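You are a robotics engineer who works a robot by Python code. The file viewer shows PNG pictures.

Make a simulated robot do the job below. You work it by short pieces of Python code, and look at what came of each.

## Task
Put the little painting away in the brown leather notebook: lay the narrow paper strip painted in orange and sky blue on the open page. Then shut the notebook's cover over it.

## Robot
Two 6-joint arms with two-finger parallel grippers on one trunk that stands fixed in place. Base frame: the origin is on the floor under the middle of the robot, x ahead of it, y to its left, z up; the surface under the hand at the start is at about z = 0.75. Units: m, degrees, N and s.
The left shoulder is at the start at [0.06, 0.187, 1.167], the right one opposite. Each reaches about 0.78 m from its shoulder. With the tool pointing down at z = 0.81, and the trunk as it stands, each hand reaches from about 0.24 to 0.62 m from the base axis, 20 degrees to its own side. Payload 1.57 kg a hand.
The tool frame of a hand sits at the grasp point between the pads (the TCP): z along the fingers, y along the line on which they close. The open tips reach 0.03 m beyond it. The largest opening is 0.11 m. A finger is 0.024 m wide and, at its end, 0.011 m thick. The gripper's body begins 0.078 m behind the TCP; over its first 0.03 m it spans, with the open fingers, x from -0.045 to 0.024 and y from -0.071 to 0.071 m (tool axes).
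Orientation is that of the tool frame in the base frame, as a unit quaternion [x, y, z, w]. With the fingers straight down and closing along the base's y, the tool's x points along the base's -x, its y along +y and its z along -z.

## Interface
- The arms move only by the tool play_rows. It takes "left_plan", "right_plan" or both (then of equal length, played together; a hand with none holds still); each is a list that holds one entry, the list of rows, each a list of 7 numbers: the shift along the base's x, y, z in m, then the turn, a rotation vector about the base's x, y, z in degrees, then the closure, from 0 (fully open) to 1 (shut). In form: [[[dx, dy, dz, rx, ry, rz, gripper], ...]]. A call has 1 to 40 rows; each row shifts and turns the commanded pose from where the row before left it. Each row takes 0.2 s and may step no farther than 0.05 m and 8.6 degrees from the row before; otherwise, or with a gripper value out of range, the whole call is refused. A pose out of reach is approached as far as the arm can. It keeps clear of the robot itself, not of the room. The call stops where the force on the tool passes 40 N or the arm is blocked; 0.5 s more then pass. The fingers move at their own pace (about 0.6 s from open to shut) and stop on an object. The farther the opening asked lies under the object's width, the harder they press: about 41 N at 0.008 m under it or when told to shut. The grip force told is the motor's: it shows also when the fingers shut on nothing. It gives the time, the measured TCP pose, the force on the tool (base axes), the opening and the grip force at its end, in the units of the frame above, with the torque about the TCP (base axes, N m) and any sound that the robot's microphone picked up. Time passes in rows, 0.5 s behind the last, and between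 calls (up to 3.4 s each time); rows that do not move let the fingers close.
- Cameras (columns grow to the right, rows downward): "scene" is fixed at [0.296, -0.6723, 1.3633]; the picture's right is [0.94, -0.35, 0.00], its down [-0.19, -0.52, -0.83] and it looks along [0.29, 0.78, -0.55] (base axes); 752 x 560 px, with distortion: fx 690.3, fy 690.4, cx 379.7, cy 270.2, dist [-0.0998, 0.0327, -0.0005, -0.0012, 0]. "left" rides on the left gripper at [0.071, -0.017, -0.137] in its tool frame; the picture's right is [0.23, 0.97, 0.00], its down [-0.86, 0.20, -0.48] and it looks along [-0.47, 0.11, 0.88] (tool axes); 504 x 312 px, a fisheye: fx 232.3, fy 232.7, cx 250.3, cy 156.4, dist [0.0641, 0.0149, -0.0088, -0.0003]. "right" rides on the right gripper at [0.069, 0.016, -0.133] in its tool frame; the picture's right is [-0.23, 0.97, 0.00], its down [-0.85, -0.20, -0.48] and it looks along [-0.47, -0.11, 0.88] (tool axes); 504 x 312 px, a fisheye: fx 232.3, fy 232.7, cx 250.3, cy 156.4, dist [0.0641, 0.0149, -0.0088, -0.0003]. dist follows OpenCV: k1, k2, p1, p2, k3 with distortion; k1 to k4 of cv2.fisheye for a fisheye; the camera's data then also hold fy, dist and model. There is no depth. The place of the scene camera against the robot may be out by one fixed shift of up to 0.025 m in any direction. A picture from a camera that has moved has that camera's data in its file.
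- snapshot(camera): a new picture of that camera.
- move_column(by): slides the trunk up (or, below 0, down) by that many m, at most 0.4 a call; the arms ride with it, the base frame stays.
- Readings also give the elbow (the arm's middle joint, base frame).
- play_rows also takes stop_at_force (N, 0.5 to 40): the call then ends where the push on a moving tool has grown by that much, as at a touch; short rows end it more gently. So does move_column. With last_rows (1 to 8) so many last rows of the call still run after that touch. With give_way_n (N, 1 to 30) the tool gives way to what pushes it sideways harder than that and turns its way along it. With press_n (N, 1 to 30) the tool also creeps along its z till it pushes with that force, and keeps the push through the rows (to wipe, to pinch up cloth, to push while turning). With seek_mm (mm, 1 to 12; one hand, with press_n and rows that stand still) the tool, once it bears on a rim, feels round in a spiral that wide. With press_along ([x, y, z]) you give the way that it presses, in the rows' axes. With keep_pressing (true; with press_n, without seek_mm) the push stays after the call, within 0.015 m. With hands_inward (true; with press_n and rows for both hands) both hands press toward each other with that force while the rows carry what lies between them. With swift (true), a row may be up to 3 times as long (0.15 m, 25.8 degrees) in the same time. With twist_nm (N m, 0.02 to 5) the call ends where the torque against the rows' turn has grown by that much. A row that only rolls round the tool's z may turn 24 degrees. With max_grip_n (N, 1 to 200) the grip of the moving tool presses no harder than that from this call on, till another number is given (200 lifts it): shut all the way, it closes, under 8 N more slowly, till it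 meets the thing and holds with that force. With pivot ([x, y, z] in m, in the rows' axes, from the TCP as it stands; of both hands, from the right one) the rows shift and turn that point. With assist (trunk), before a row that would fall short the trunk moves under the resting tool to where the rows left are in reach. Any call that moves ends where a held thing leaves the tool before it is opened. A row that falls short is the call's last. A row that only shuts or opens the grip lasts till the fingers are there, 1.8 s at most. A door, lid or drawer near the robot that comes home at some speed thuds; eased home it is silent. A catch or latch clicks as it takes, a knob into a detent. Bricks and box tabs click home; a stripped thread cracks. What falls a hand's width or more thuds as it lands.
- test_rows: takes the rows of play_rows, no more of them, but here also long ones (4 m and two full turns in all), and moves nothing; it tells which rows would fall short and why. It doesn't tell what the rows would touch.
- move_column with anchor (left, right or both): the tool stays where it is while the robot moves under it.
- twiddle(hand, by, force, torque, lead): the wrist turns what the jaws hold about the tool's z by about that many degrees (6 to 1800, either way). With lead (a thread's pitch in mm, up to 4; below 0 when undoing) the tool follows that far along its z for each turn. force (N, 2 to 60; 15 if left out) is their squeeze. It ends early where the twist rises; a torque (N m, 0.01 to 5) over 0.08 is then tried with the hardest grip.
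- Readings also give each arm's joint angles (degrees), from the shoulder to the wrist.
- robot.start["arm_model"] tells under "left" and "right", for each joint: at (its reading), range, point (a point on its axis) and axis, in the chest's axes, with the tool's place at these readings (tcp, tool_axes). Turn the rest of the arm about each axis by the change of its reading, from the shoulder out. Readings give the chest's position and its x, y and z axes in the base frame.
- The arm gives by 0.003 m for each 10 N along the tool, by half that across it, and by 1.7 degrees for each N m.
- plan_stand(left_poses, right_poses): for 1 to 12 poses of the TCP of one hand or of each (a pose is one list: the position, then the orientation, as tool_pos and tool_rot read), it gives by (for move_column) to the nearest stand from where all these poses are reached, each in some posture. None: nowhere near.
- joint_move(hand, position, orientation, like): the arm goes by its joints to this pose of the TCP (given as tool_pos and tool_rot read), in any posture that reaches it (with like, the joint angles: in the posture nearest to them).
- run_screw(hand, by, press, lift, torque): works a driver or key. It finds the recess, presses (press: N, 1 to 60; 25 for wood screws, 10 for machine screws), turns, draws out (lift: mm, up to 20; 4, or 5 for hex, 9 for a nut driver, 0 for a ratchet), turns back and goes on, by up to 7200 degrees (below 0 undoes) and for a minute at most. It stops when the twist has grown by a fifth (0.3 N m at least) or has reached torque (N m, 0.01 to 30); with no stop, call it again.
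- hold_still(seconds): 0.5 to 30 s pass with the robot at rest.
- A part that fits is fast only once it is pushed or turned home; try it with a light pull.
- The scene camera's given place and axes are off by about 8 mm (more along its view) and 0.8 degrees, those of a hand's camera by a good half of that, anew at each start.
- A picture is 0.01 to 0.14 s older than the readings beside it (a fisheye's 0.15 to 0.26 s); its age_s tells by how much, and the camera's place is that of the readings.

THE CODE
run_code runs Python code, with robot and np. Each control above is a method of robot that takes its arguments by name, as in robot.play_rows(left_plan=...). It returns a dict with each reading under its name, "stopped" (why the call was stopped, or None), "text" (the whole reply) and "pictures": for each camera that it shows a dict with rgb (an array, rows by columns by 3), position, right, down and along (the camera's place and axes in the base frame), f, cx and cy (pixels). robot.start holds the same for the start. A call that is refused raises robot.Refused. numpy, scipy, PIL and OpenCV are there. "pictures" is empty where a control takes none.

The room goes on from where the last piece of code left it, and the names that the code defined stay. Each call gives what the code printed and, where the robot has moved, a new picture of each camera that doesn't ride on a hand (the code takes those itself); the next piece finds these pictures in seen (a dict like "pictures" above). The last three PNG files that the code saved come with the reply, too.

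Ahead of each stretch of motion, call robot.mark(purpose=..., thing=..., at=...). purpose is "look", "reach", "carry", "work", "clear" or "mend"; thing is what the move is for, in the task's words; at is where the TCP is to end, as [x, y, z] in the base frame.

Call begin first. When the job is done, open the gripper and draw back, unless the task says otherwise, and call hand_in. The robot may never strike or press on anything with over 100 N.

Request:
begin()

```text
The code runs in /workdir/runs/start0.
time: 0.0
left_tool_pos: [0.4743, 0.0899, 1.0313]
left_tool_rot: [-0.001, 1.0, 0.0, 0.0]
left_wrist_force: [-0.1, -0.2, 0.6]
left_torque: [0.05, 0.0, 0.02]
left_gripper_width: 0.1099
left_finger_force: 0.1
left_joint angles: [-13.2, 35.3, 0.0, 86.8, 0.0, 57.8, 13.2]
left_elbow: [0.2453, 0.1426, 1.3797]
right_tool_pos: [0.4791, -0.264, 1.0345]
right_tool_rot: [-0.001, 1.0, 0.0, 0.0]
right_wrist_force: [0.4, -0.8, 1.1]
right_torque: [-0.01, -0.03, -0.01]
right_gripper_width: 0.1099
right_finger_force: 0.0
right_joint angles: [10.4, 35.3, 0.0, 86.0, 0.0, 58.7, -10.4]
right_elbow: [0.2483, -0.223, 1.377]
trunk travel left (down, up): [-0.695, 0.295]
chest position: [0.0017, -0.0006, 1.1668]
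chest axes: [[1.0, -0.0002, -0.0017], [0.0002, 1.0, 0.0005], [0.0017, -0.0005, 1.0]]
at 0 s; pictures: scene
```

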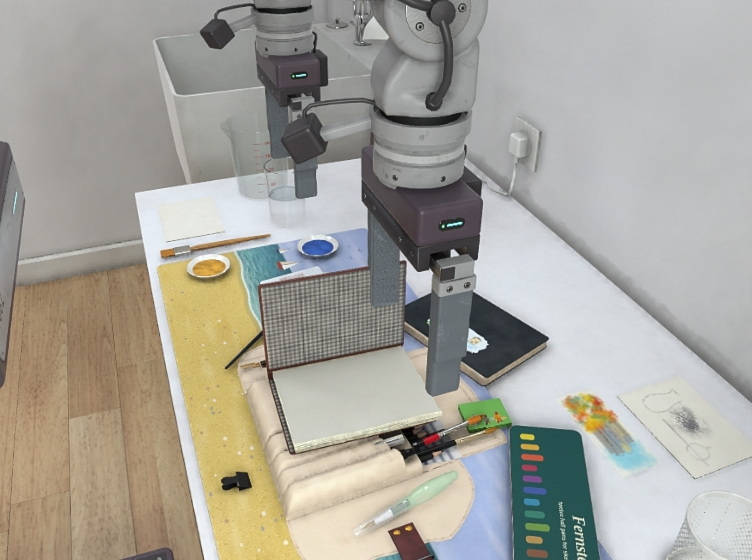

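```python
from PIL import Image
import cv2, json
print(robot.start.keys())
def snap(c):
    r=robot.snapshot(camera=c)
    return r['pictures'][c]
def save(p,name,scale=2,box=None):
    im=Image.fromarray(np.asarray(p['rgb']).astype('uint8'))
    if box: im=im.crop(box)
    im=im.resize((int(im.width*scale),int(im.height*scale)),Image.LANCZOS)
    im.save(name)
P0={c:snap(c) for c in ['scene','left','right']}
for c in P0:
    print(c,{k:v for k,v in P0[c].items() if k!='rgb'})
save(P0['scene'],'s.png',2);save(P0['left'],'l.png',3);save(P0['right'],'r.png',3)
print(robot.start['arm_model'])
```

```text
dict_keys(['stopped', 'text', 'time', 'left_tool_pos', 'left_tool_rot', 'left_wrist_force', 'left_torque', 'left_gripper_width', 'left_finger_force', 'left_joint angles', 'left_elbow', 'right_tool_pos', 'right_tool_rot', 'right_wrist_force', 'right_torque', 'right_gripper_width', 'right_finger_force', 'right_joint angles', 'right_elbow', 'trunk travel left (down, up)', 'chest position', 'chest axes', 'pictures', 'arm_model'])
scene {'position': array([ 0.296 , -0.6723,  1.3633]), 'right': array([ 0.9375, -0.348 ,  0.    ]), 'down': array([-0.1921, -0.5175, -0.8338]), 'along': array([ 0.2902,  0.7817, -0.552 ]), 'f': 690.3, 'cx': 379.7, 'cy': 270.2, 'fy': 690.4, 'dist': array([-0.0998,  0.0327, -0.0005, -0.0012,  0.    ]), 'model': 'radial', 'age_s': 0.077}
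left {'position': array([0.402 , 0.0732, 1.1675]), 'right': array([-0.2272,  0.9738,  0.001 ]), 'down': array([0.855 , 0.1989, 0.4788]), 'along': array([ 0.4662,  0.1096, -0.8778]), 'f': 232.3, 'cx': 250.3, 'cy': 156.4, 'fy': 232.7, 'dist': array([ 0.0641,  0.0149, -0.0088, -0.0003]), 'model': 'fisheye', 'age_s': 0.237}
right {'position': array([ 0.411 , -0.248 ,  1.1678]), 'right': array([ 2.269e-01,  9.739e-01, -2.000e-04]), 'down': array([ 0.8557, -0.1993,  0.4774]), 'along': array([ 0.4649, -0.1085, -0.8787]), 'f': 232.3, 'cx': 250.3, 'cy': 156.4, 'fy': 232.7, 'dist': array([ 0.0641,  0.0149, -0.0088, -0.0003]), 'model': 'fisheye', 'age_s': 0.221}
{'left': {'at': [-13.25, 35.3, 0.0, 86.85, -0.01, 57.8, 13.24], 'range': [[-129.0, 129.0], [-18.0, 155.0], [0.0, 0.0], [2.0, 147.0], [-164.0, 164.0], [-55.0, 115.0], [-172.0, 172.0]], 'point': [[0.0582, 0.1879, -0.0997], [0.058, 0.1879, 0.0003], [0.1061, 0.1766, 0.0704], [0.2448, 0.144, 0.2146], [0.3284, 0.1243, 0.2002], [0.4694, 0.0911, 0.1095], [0.4696, 0.091, 0.0395]], 'axis': [[-0.0017, 0.0005, 1.0], [0.2291, 0.9734, -0.0001], [0.0, 0.0, 0.0], [0.2291, 0.9734, -0.0001], [-0.8251, 0.1943, 0.5306], [0.2292, 0.9734, 0.0], [-0.0026, 0.0006, 1.0]], 'slides': [False, False, False, False, False, False, False], 'tcp': [0.4701, 0.0909, -0.1335], 'tool_axes': [[-1.0, 0.0003, -0.0026], [0.0003, 1.0, -0.0006], [0.0026, -0.0006, -1.0]]}, 'right': {'at': [10.38, 35.32, 0.0, 85.98, 0.01, 58.67, -10.38], 'range': [[-129.0, 129.0], [-18.0, 155.0], [0.0, 0.0], [2.0, 147.0], [-164.0, 164.0], [-55.0, 115.0], [-172.0, 172.0]], 'point': [[0.0582, -0.1868, -0.0995], [0.058, -0.1868, 0.0005], [0.1066, -0.1957, 0.0706], [0.2469, -0.2214, 0.2147], [0.3315, -0.2369, 0.2016], [0.4753, -0.2633, 0.1131], [0.4755, -0.2633, 0.0431]], 'axis': [[0.0017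, -0.0005, -1.0], [0.1803, 0.9836, -0.0002], [0.0, 0.0, 0.0], [0.1803, 0.9836, -0.0002], [0.8414, -0.1543, -0.5179], [0.1803, 0.9836, -0.0001], [0.0024, -0.0005, -1.0]], 'slides': [False, False, False, False, False, False, False], 'tcp': [0.4759, -0.2634, -0.1299], 'tool_axes': [[-1.0, 0.0002, -0.0024], [0.0002, 1.0, -0.0005], [0.0024, -0.0005, -1.0]]}}
at 0 s; pictures: s.png, l.png, r.png
```

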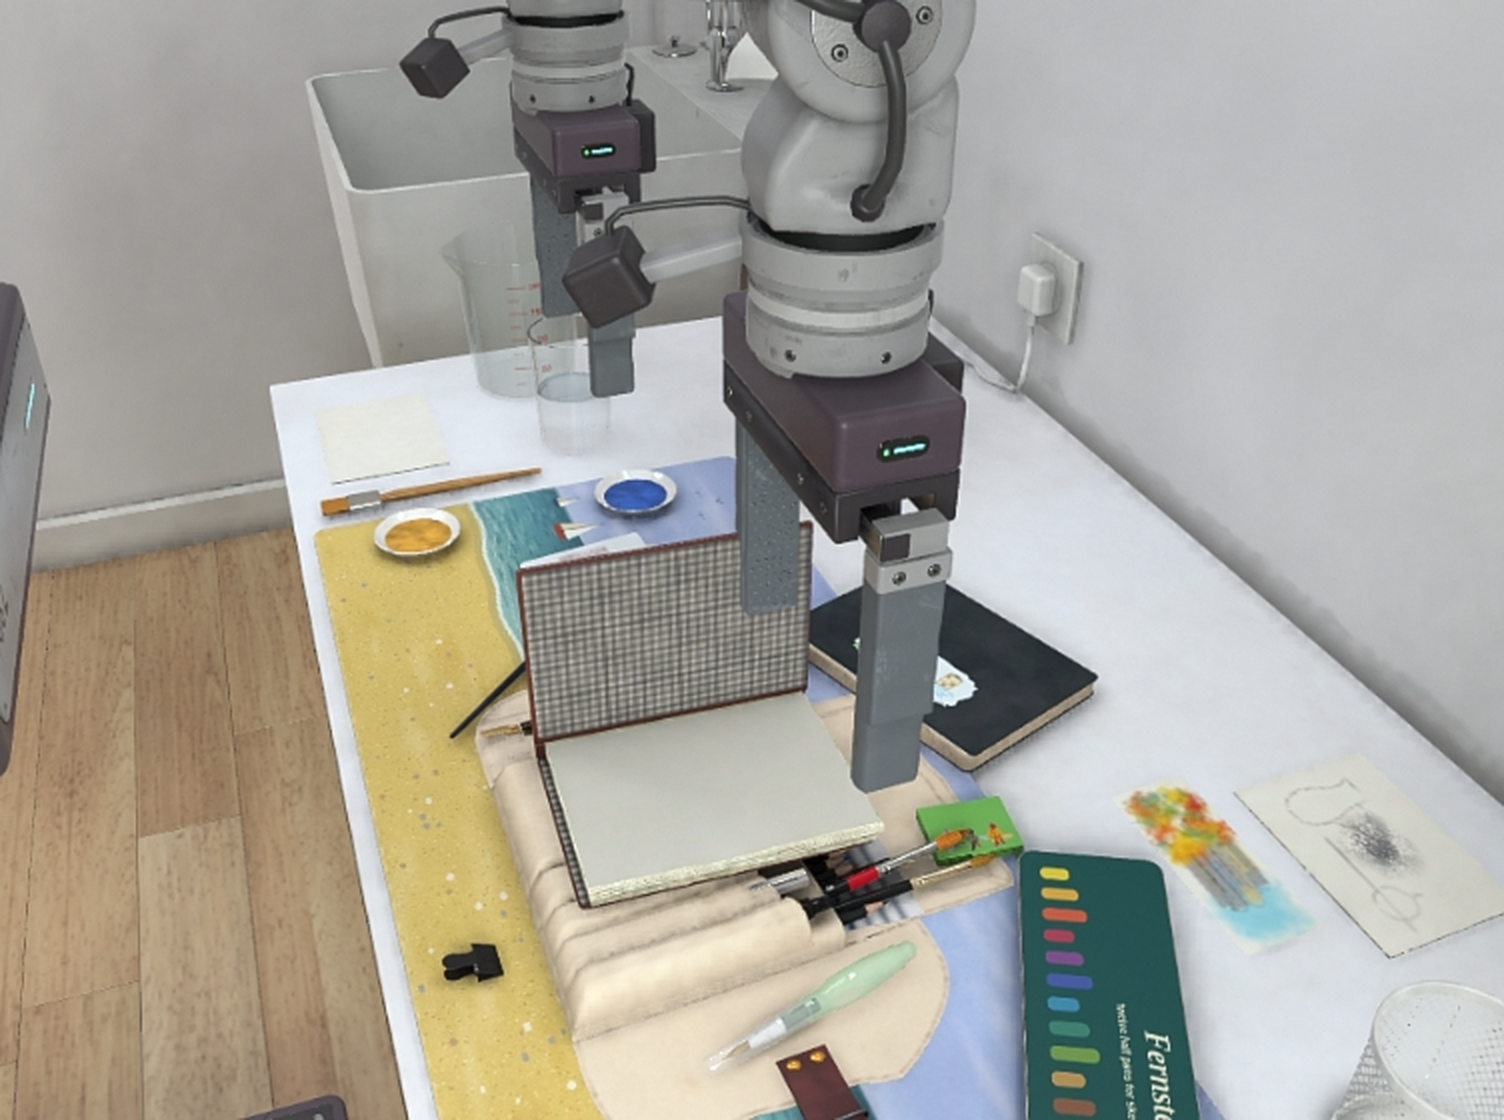

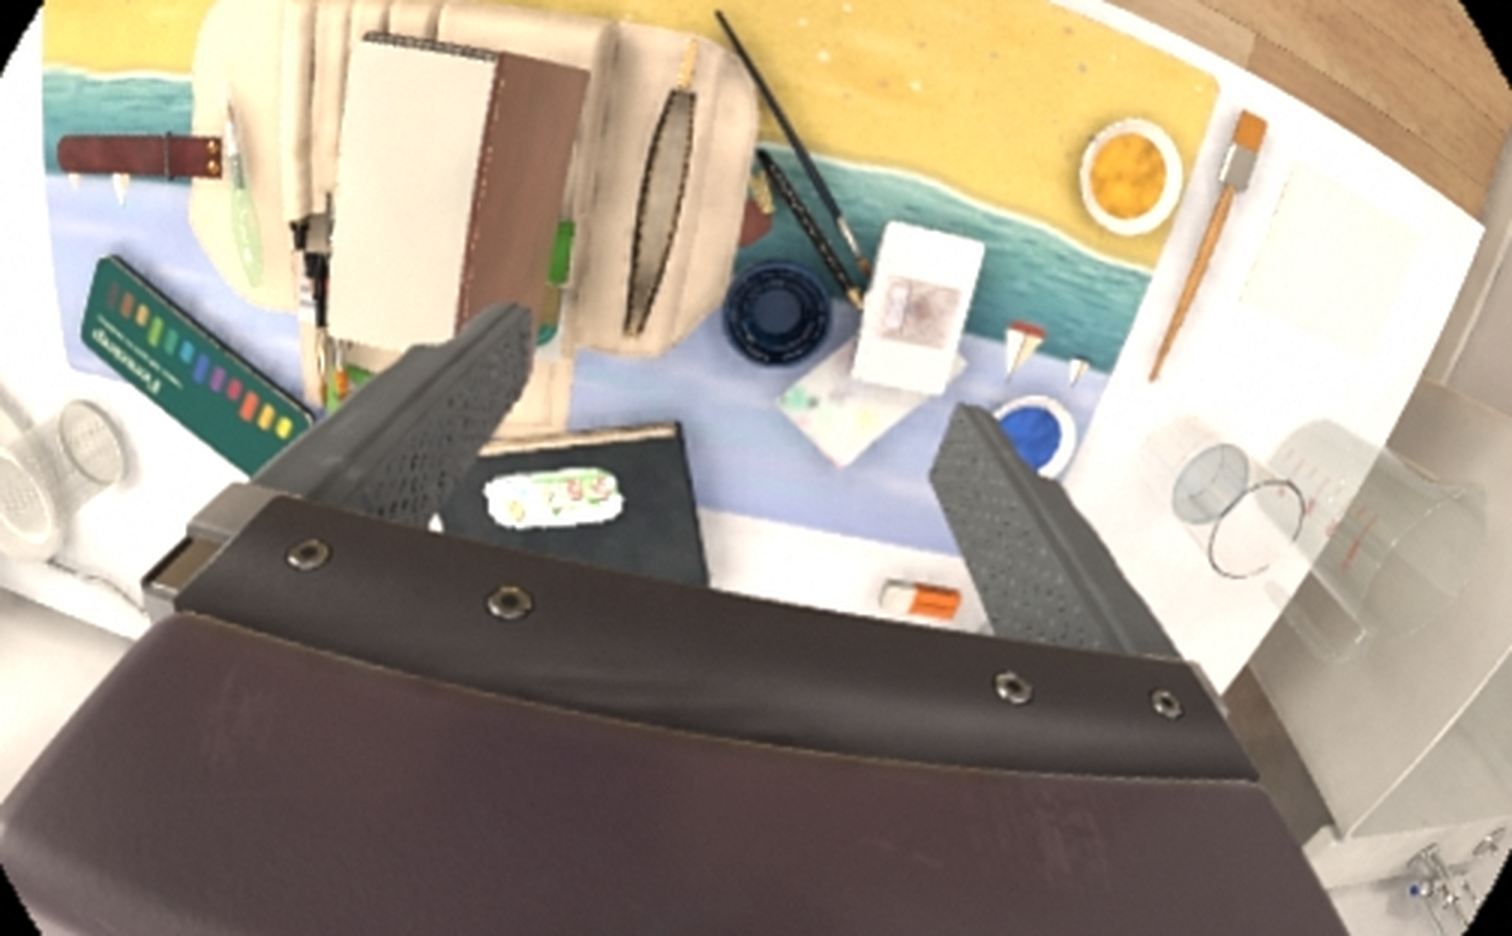

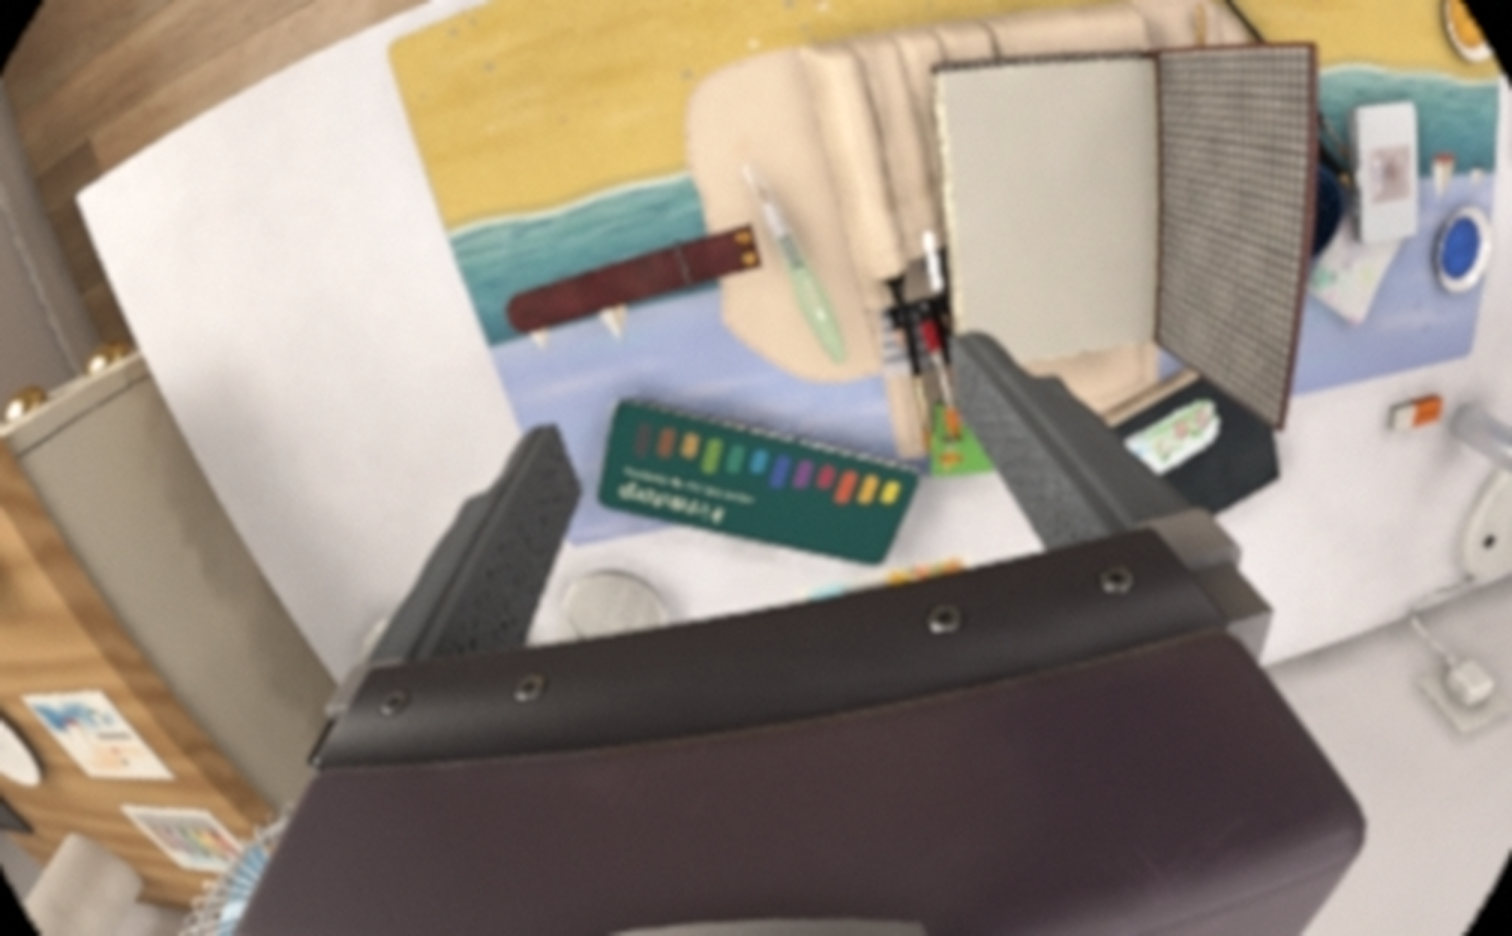

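```python
def ray(p,uv):
    uv=np.array(uv,float).reshape(-1,1,2)
    K=np.array([[p['f'],0,p['cx']],[0,p.get('fy',p['f']),p['cy']],[0,0,1]])
    d=np.array(p['dist'],float)
    if p['model']=='fisheye': n=cv2.fisheye.undistortPoints(uv,K,d)
    else: n=cv2.undistortPoints(uv,K,d)
    n=n.reshape(-1,2)
    R=np.array([p['right'],p['down'],p['along']])
    v=np.c_[n,np.ones(len(n))]@R
    return v/np.linalg.norm(v,axis=1,keepdims=True)
def onz(p,uv,z=0.75):
    v=ray(p,uv);o=np.array(p['position'])
    return o+v*((z-o[2])/v[:,2:3])
def proj(p,X):
    X=np.array(X,float).reshape(-1,3)
    R=np.array([p['right'],p['down'],p['along']])
    c=(X-np.array(p['position']))@R.T
    K=np.array([[p['f'],0,p['cx']],[0,p.get('fy',p['f']),p['cy']],[0,0,1]])
    d=np.array(p['dist'],float)
    if p['model']=='fisheye': u,_=cv2.fisheye.projectPoints(c.reshape(-1,1,3),np.zeros(3),np.zeros(3),K,d)
    else: u,_=cv2.projectPoints(c,np.zeros(3),np.zeros(3),K,d)
    return u.reshape(-1,2)
def tri(obs):
    A=np.zeros((3,3));b=np.zeros(3);L=[]
    for p,uv in obs:
        v=ray(p,uv)[0];o=np.array(p['position']);M=np.eye(3)-np.outer(v,v)
        A+=M;b+=M@o;L.append((M,o))
    X=np.linalg.solve(A,b)
    return X,[round(float(np.linalg.norm(M@(X-o))),4) for M,o in L]
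np.set_printoptions(precision=4,suppress=True)
save(P0['scene'],'a.png',7,(540,360,752,500))
save(P0['scene'],'b.png',5,(230,240,480,480))
save(P0['left'],'c.png',8,(90,0,230,135))
```

```text
at 0 s; pictures: a.png, b.png, c.png
```

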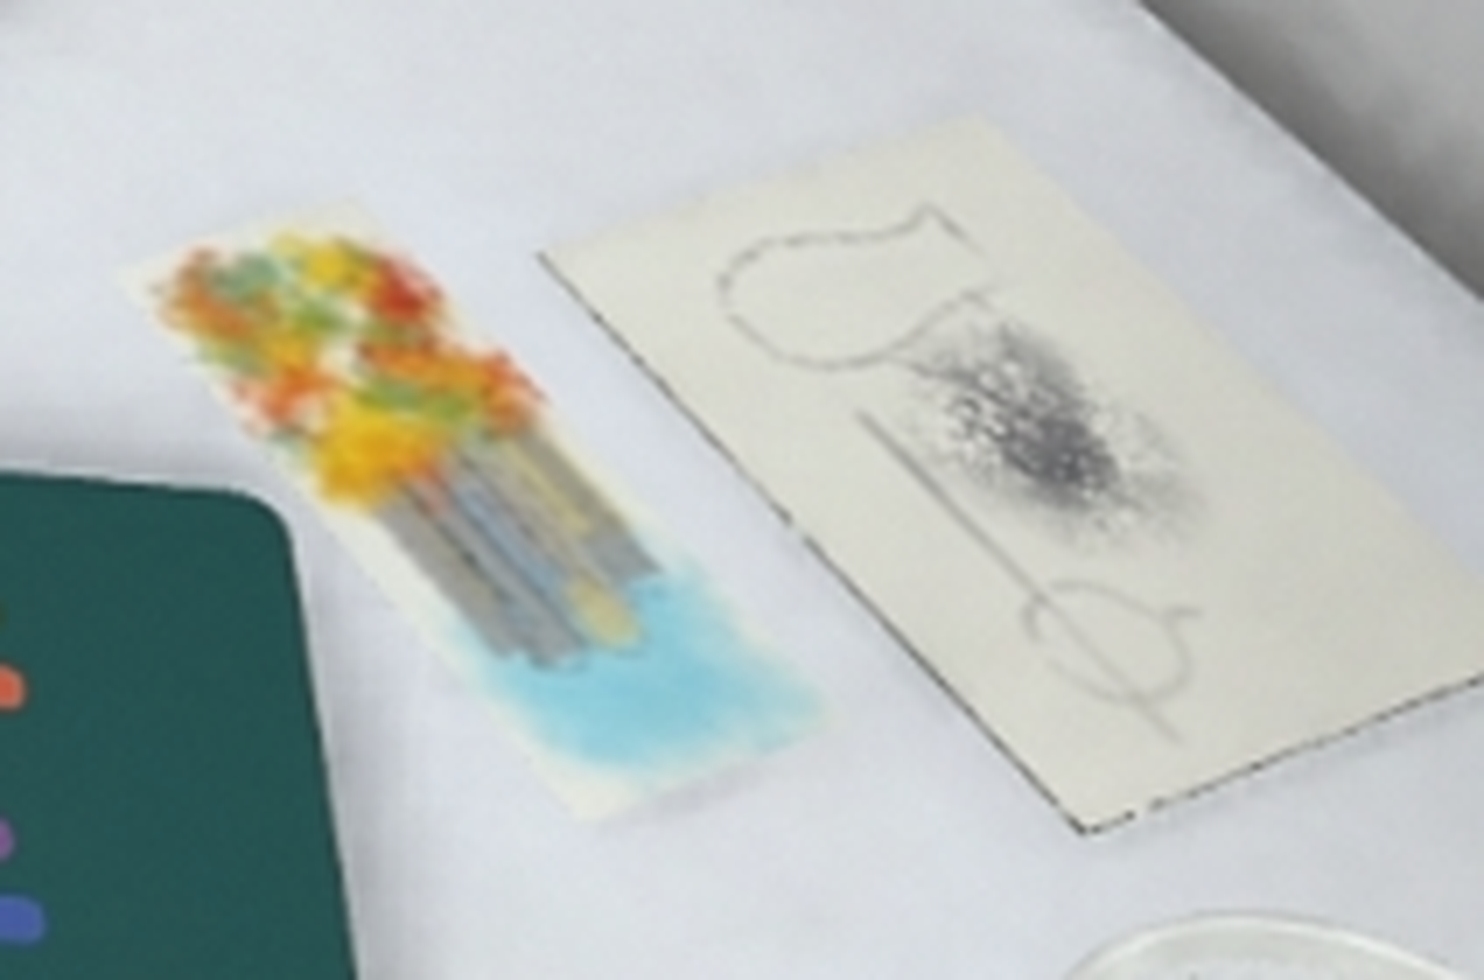

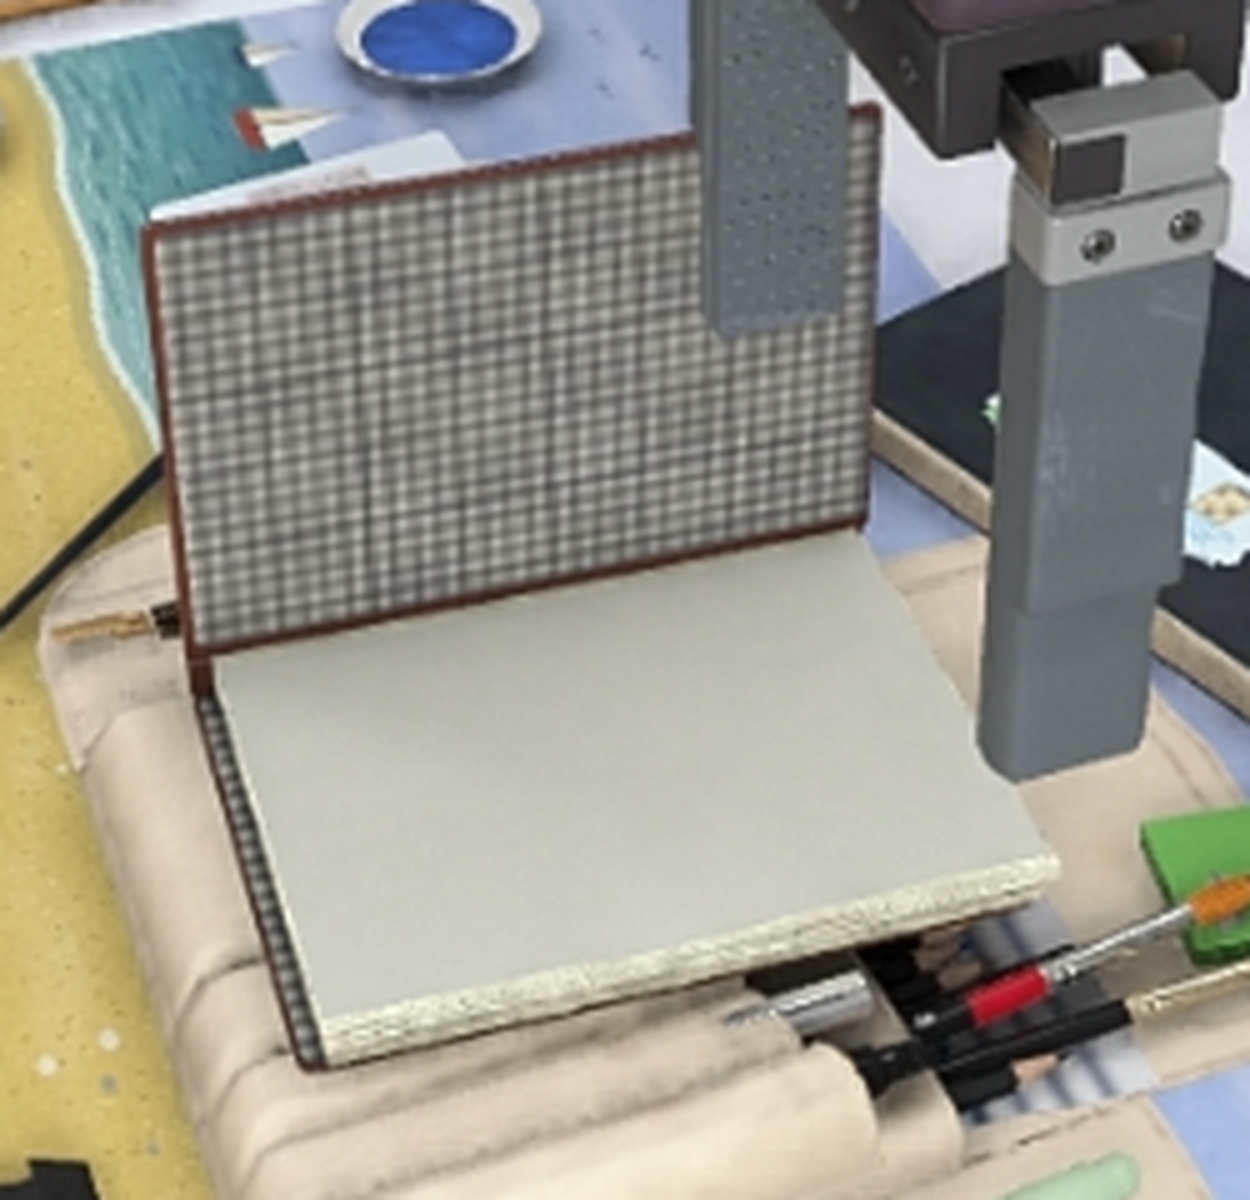

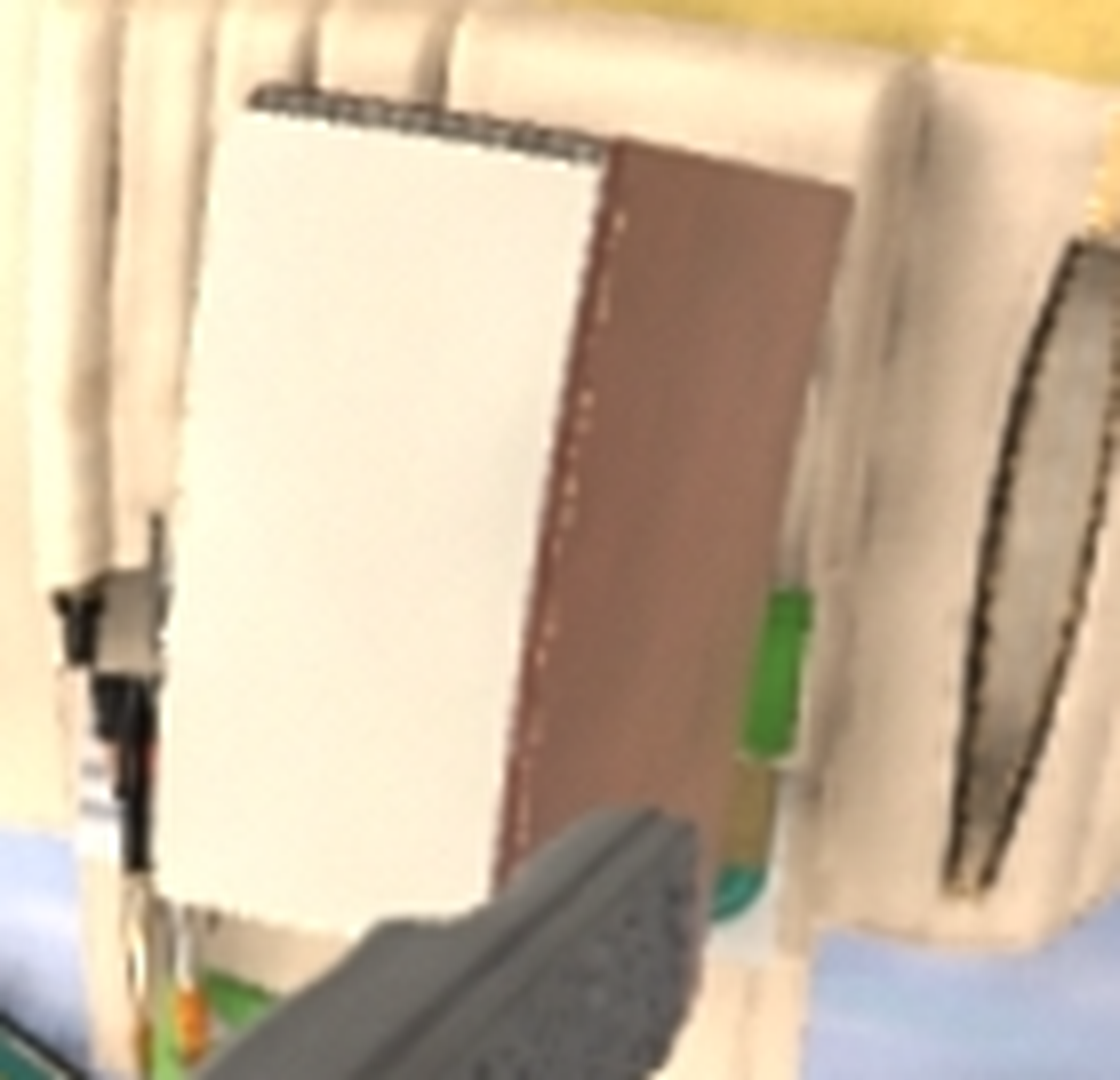

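```python
S,Lp,Rp=P0['scene'],P0['left'],P0['right']
def cr(box,sc,uv): return (np.array(uv,float)+0.5)/sc+np.array(box[:2])-0.5
A=lambda *uv: cr((540,360),7,uv); B=lambda *uv: cr((230,240),5,uv); C=lambda *uv: cr((90,0),8,uv)
T3=lambda *uv: cr((0,0),3,uv); T2=lambda *uv: cr((0,0),2,uv)
st=onz(S,[A(112,272),A(350,195),A(840,715),A(588,822)])
print(st,[np.linalg.norm(st[i]-st[(i+1)%4]) for i in range(4)])
print('sketch',onz(S,[A(540,255),A(975,110),A(1083,833)]))
print('page near-right corner(-x,-y)',tri([(S,B(322,1022)),(Lp,C(243,108)),(Rp,T3(943,72))]))
print('page (+x,-y)',tri([(S,B(1057,857)),(Lp,C(157,893))]))
print('page (-x,+y)',tri([(S,B(214,660)),(Rp,T3(1153,58))]))
print('page (+x,+y)',tri([(S,B(860,530)),(Rp,T3(1156,341))]))
print('cover top -x',tri([(S,B(146,230)),(Lp,C(620,138)),(Rp,T3(1316,44))]))
print('cover top +x',tri([(S,B(877,104)),(Rp,T3(1284,428))]))
print('blue dish',tri([(S,T2(635,494)),(Lp,T3(1028,436)),(Rp,T3(1461,249))]))
print('yellow dish',tri([(S,T2(417,536)),(Lp,T3(1129,176))]))
print('tin yellow',tri([(S,T2(1054,873)),(Lp,T3(285,428)),(Rp,T3(891,492))]))
print('rivet',tri([(S,T2(817,1056)),(Lp,T3(214,169)),(Rp,T3(749,258))]))
print('rivet',tri([(S,T2(793,1064)),(Lp,T3(213,147)),(Rp,T3(744,237))]))
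print('table corner',tri([(S,T2(271,386)),(Lp,T3(1483,232))]))
print('tin corners',onz(S,[T2(1020,852),T2(1160,860),T2(1196,1118)],0.762))
print('fingers',proj(S,[[0.4791,-0.264-0.06,1.0045],[0.4791,-0.264+0.06,1.0045],[0.4743,0.0899-0.06,1.0013],[0.4743,0.0899+0.06,1.0013]])*2)
ims=[snap('scene')['rgb'].astype(float) for i in range(12)]
Sm=dict(S);Sm['rgb']=np.mean(ims,0)
x=Sm['rgb'][380:490,545:675]
x=np.clip((x-170)*3.5,0,255)
Image.fromarray(x.astype('uint8')).resize((1300,1100),Image.BICUBIC).save('a.png')
```

```text
[[ 0.725  -0.1574  0.75  ]
 [ 0.7775 -0.156   0.75  ]
 [ 0.7821 -0.2917  0.75  ]
 [ 0.7291 -0.2945  0.75  ]] [np.float64(0.0525083667910596), np.float64(0.13576488175948392), np.float64(0.05301905720684037), np.float64(0.1371830639374888)]
sketch [[ 0.8011 -0.1823  0.75  ]
 [ 0.9039 -0.1804  0.75  ]
 [ 0.8032 -0.3269  0.75  ]]
page near-right corner(-x,-y) (array([ 0.3972, -0.1456,  0.7841]), [0.0069, 0.0032, 0.0098])
page (+x,-y) (array([ 0.5665, -0.1573,  0.787 ]), [0.0034, 0.0034])
page (-x,+y) (array([ 0.405 , -0.0116,  0.7725]), [0.0086, 0.0086])
page (+x,+y) (array([ 0.5707, -0.0334,  0.7905]), [0.0076, 0.0076])
cover top -x (array([ 0.3991, -0.0168,  0.9121]), [0.0074, 0.0036, 0.0108])
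cover top +x (array([ 0.5636, -0.046 ,  0.9306]), [0.0047, 0.0047])
blue dish (array([0.558 , 0.3098, 0.741 ]), [0.0113, 0.0012, 0.0123])
yellow dish (array([0.3644, 0.3114, 0.7416]), [0.0043, 0.0043])
tin yellow (array([ 0.6553, -0.2105,  0.7668]), [0.0062, 0.0017, 0.0046])
rivet (array([ 0.483 , -0.2698,  0.7544]), [0.0064, 0.0018, 0.0074])
rivet (array([ 0.4692, -0.2701,  0.7549]), [0.0062, 0.0026, 0.0082])
table corner (array([0.2638, 0.71  , 0.7063]), [0.0028, 0.0028])
tin corners [[ 0.6405 -0.1876  0.762 ]
 [ 0.715  -0.2235  0.762 ]
 [ 0.6344 -0.3777  0.762 ]]
fingers [[891.8861 760.4444]
 [778.8252 588.8162]
 [626.4609 375.4525]
 [576.4433 297.6058]]
at 0 s; pictures: a.png
```

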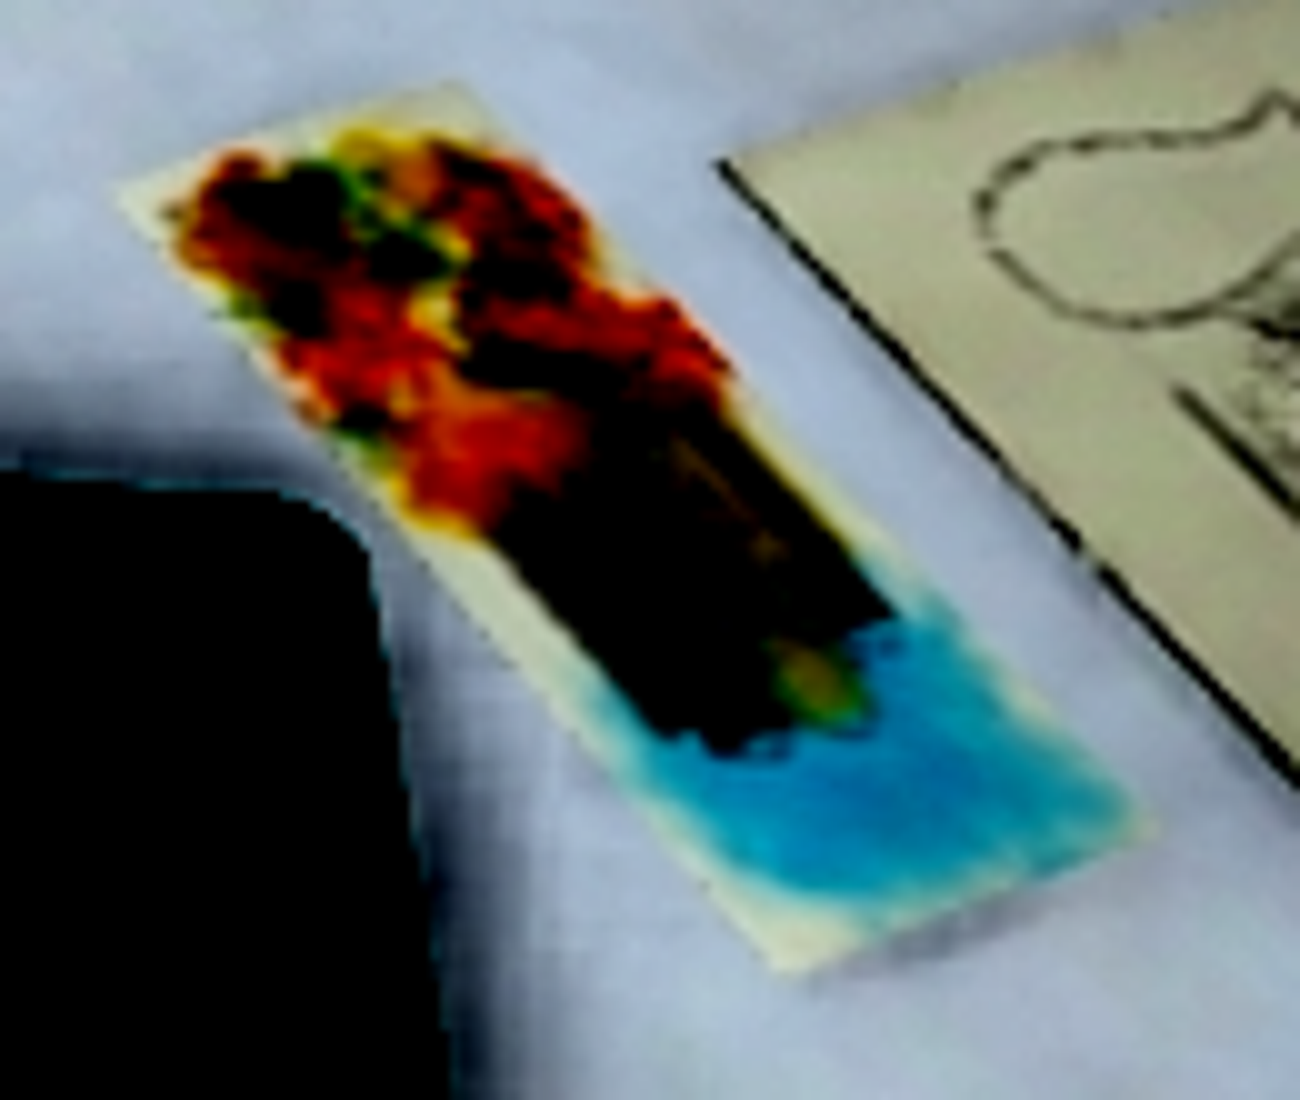

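```python
from scipy.spatial.transform import Rotation as Rot
Rdown=Rot.from_quat([0,1,0,0])
def ori(tilt,yaw=0): return Rot.from_euler('z',yaw,degrees=True)*Rot.from_euler('y',-tilt,degrees=True)*Rdown
for t in [25,30,33,36,40,45,50,55]:
    R=ori(t); z=R.apply([0,0,1]); xx=R.apply([1,0,0])
    tcp=np.array([0.75,-0.225,0.75])-0.03*z-0.012*xx
    r=robot.plan_stand(right_poses=[list(tcp)+list(R.as_quat())])
    print(t,tcp,r['text'][:200])
def ortho(p,z=0.75,x0=0.25,x1=0.95,y0=-0.55,y1=0.35,res=0.001):
    xs=np.arange(x1,x0,-res);ys=np.arange(y1,y0,-res)
    Y,X=np.meshgrid(ys,xs)
    uv=proj(p,np.c_[X.ravel(),Y.ravel(),np.full(X.size,z)]).reshape(*X.shape,2).astype('float32')
    im=cv2.remap(np.asarray(p['rgb']).astype('uint8'),uv[...,0],uv[...,1],cv2.INTER_CUBIC)
    return im
def grid(im,x0,x1,y0,y1,res,step=0.05):
    im=im.copy()
    for x in np.arange(np.ceil(x0/step)*step,x1,step):
        r=int(round((x1-x)/res)); im[min(r,im.shape[0]-1),::4]=(255,0,0); cv2.putText(im,'%.2f'%x,(2,r-2),0,0.4,(255,0,0))
    for y in np.arange(np.ceil(y0/step)*step,y1,step):
        c=int(round((y1-y)/res)); im[::4,min(c,im.shape[1]-1)]=(255,0,0); cv2.putText(im,'%.2f'%y,(c+2,12),0,0.4,(255,0,0))
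    return im
def sortho(p,name,z=0.75,x0=0.25,x1=0.95,y0=-0.55,y1=0.40,res=0.001,step=0.05):
    Image.fromarray(grid(ortho(p,z,x0,x1,y0,y1,res),x0,x1,y0,y1,res,step)).save(name)
def msnap(c,n=6):
    ps=[snap(c) for i in range(n)]
    p=dict(ps[-1]);p['rgb']=np.mean([q['rgb'].astype(float) for q in ps],0).round().astype('uint8');return p
Lm=msnap('left');Rm=msnap('right')
sortho(Sm,'a.png');sortho(Lm,'b.png');sortho(Rm,'c.png')
```

```text
25 [ 0.7482 -0.225   0.7823] by: None
30 [ 0.7454 -0.225   0.782 ] by: None
33 [ 0.7437 -0.225   0.7817] by: None
36 [ 0.7421 -0.225   0.7813] by: None
40 [ 0.7399 -0.225   0.7807] by: None
45 [ 0.7373 -0.225   0.7797] by: -0.2
50 [ 0.7347 -0.225   0.7785] by: -0.2
55 [ 0.7323 -0.225   0.777 ] by: -0.2
at 0 s; pictures: scene, a.png, b.png, c.png
```

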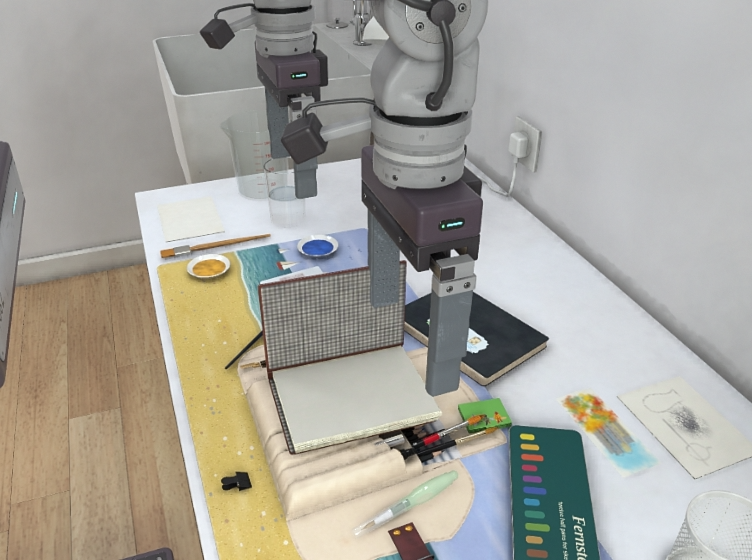

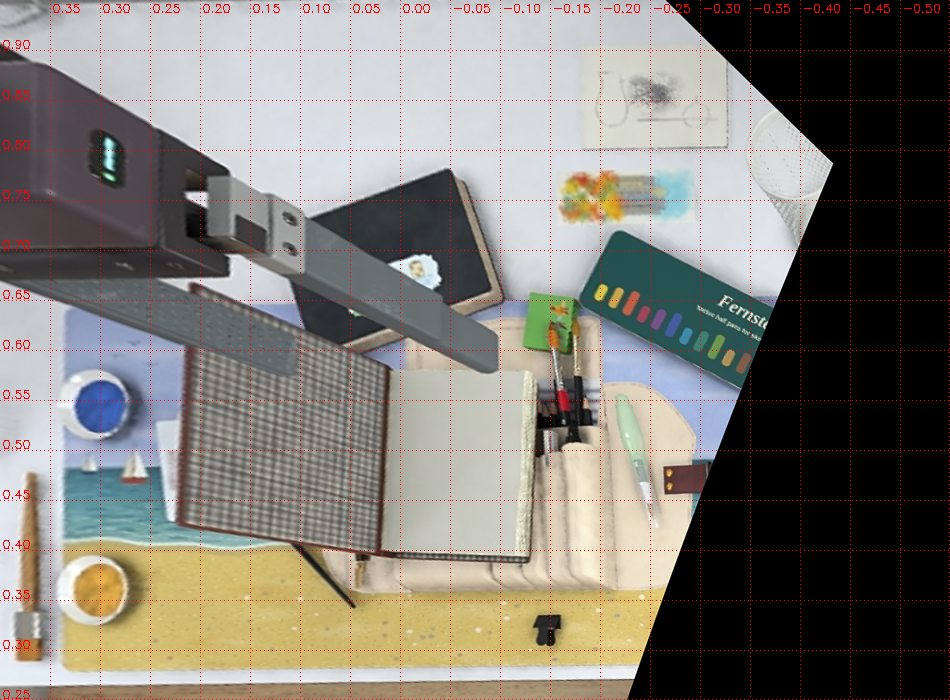

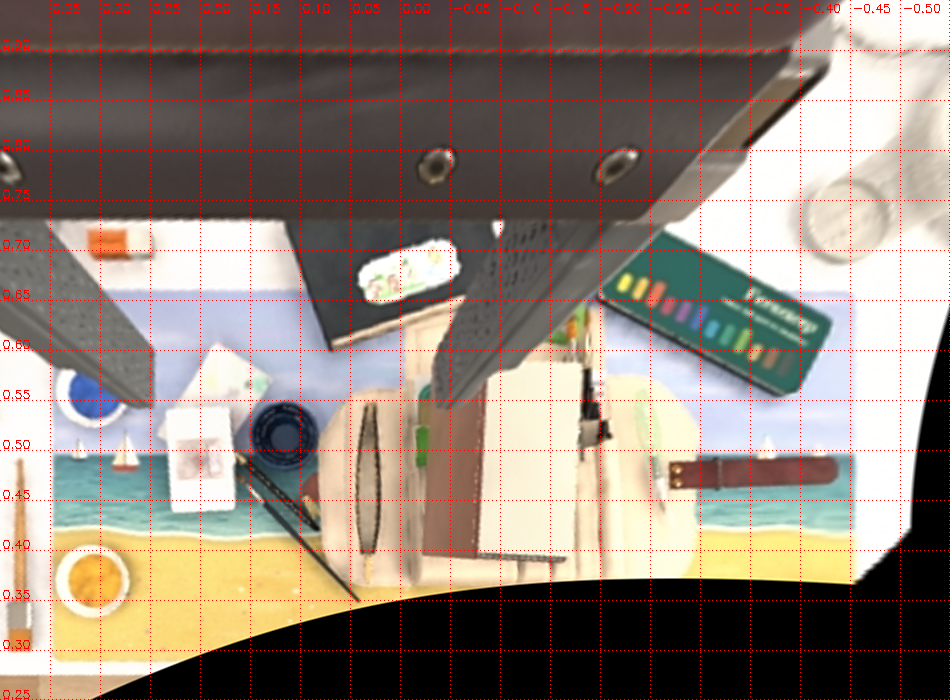

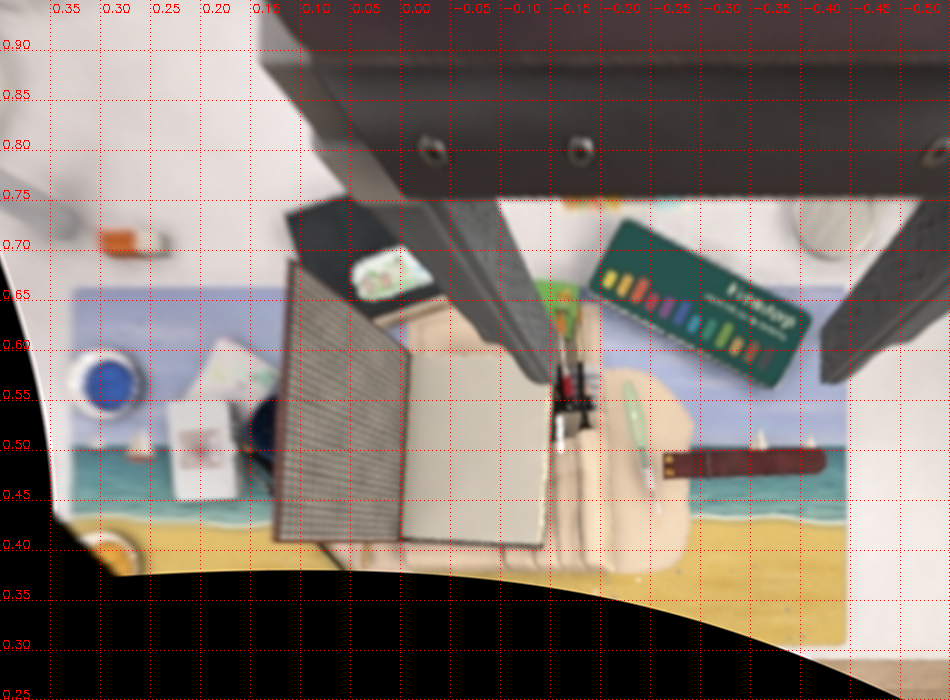

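```python
kw=dict(x0=0.35,x1=0.82,y0=-0.47,y1=0.15,res=0.0005,step=0.1)
sortho(Sm,'a.png',**kw);sortho(Lm,'b.png',**kw);sortho(Rm,'c.png',**kw)
print(proj(S,[Rp['position'],Lp['position']]))
```

```text
[[321.6963 155.7188]
 [228.6671  41.112 ]]
at 0 s; pictures: a.png, b.png, c.png
```

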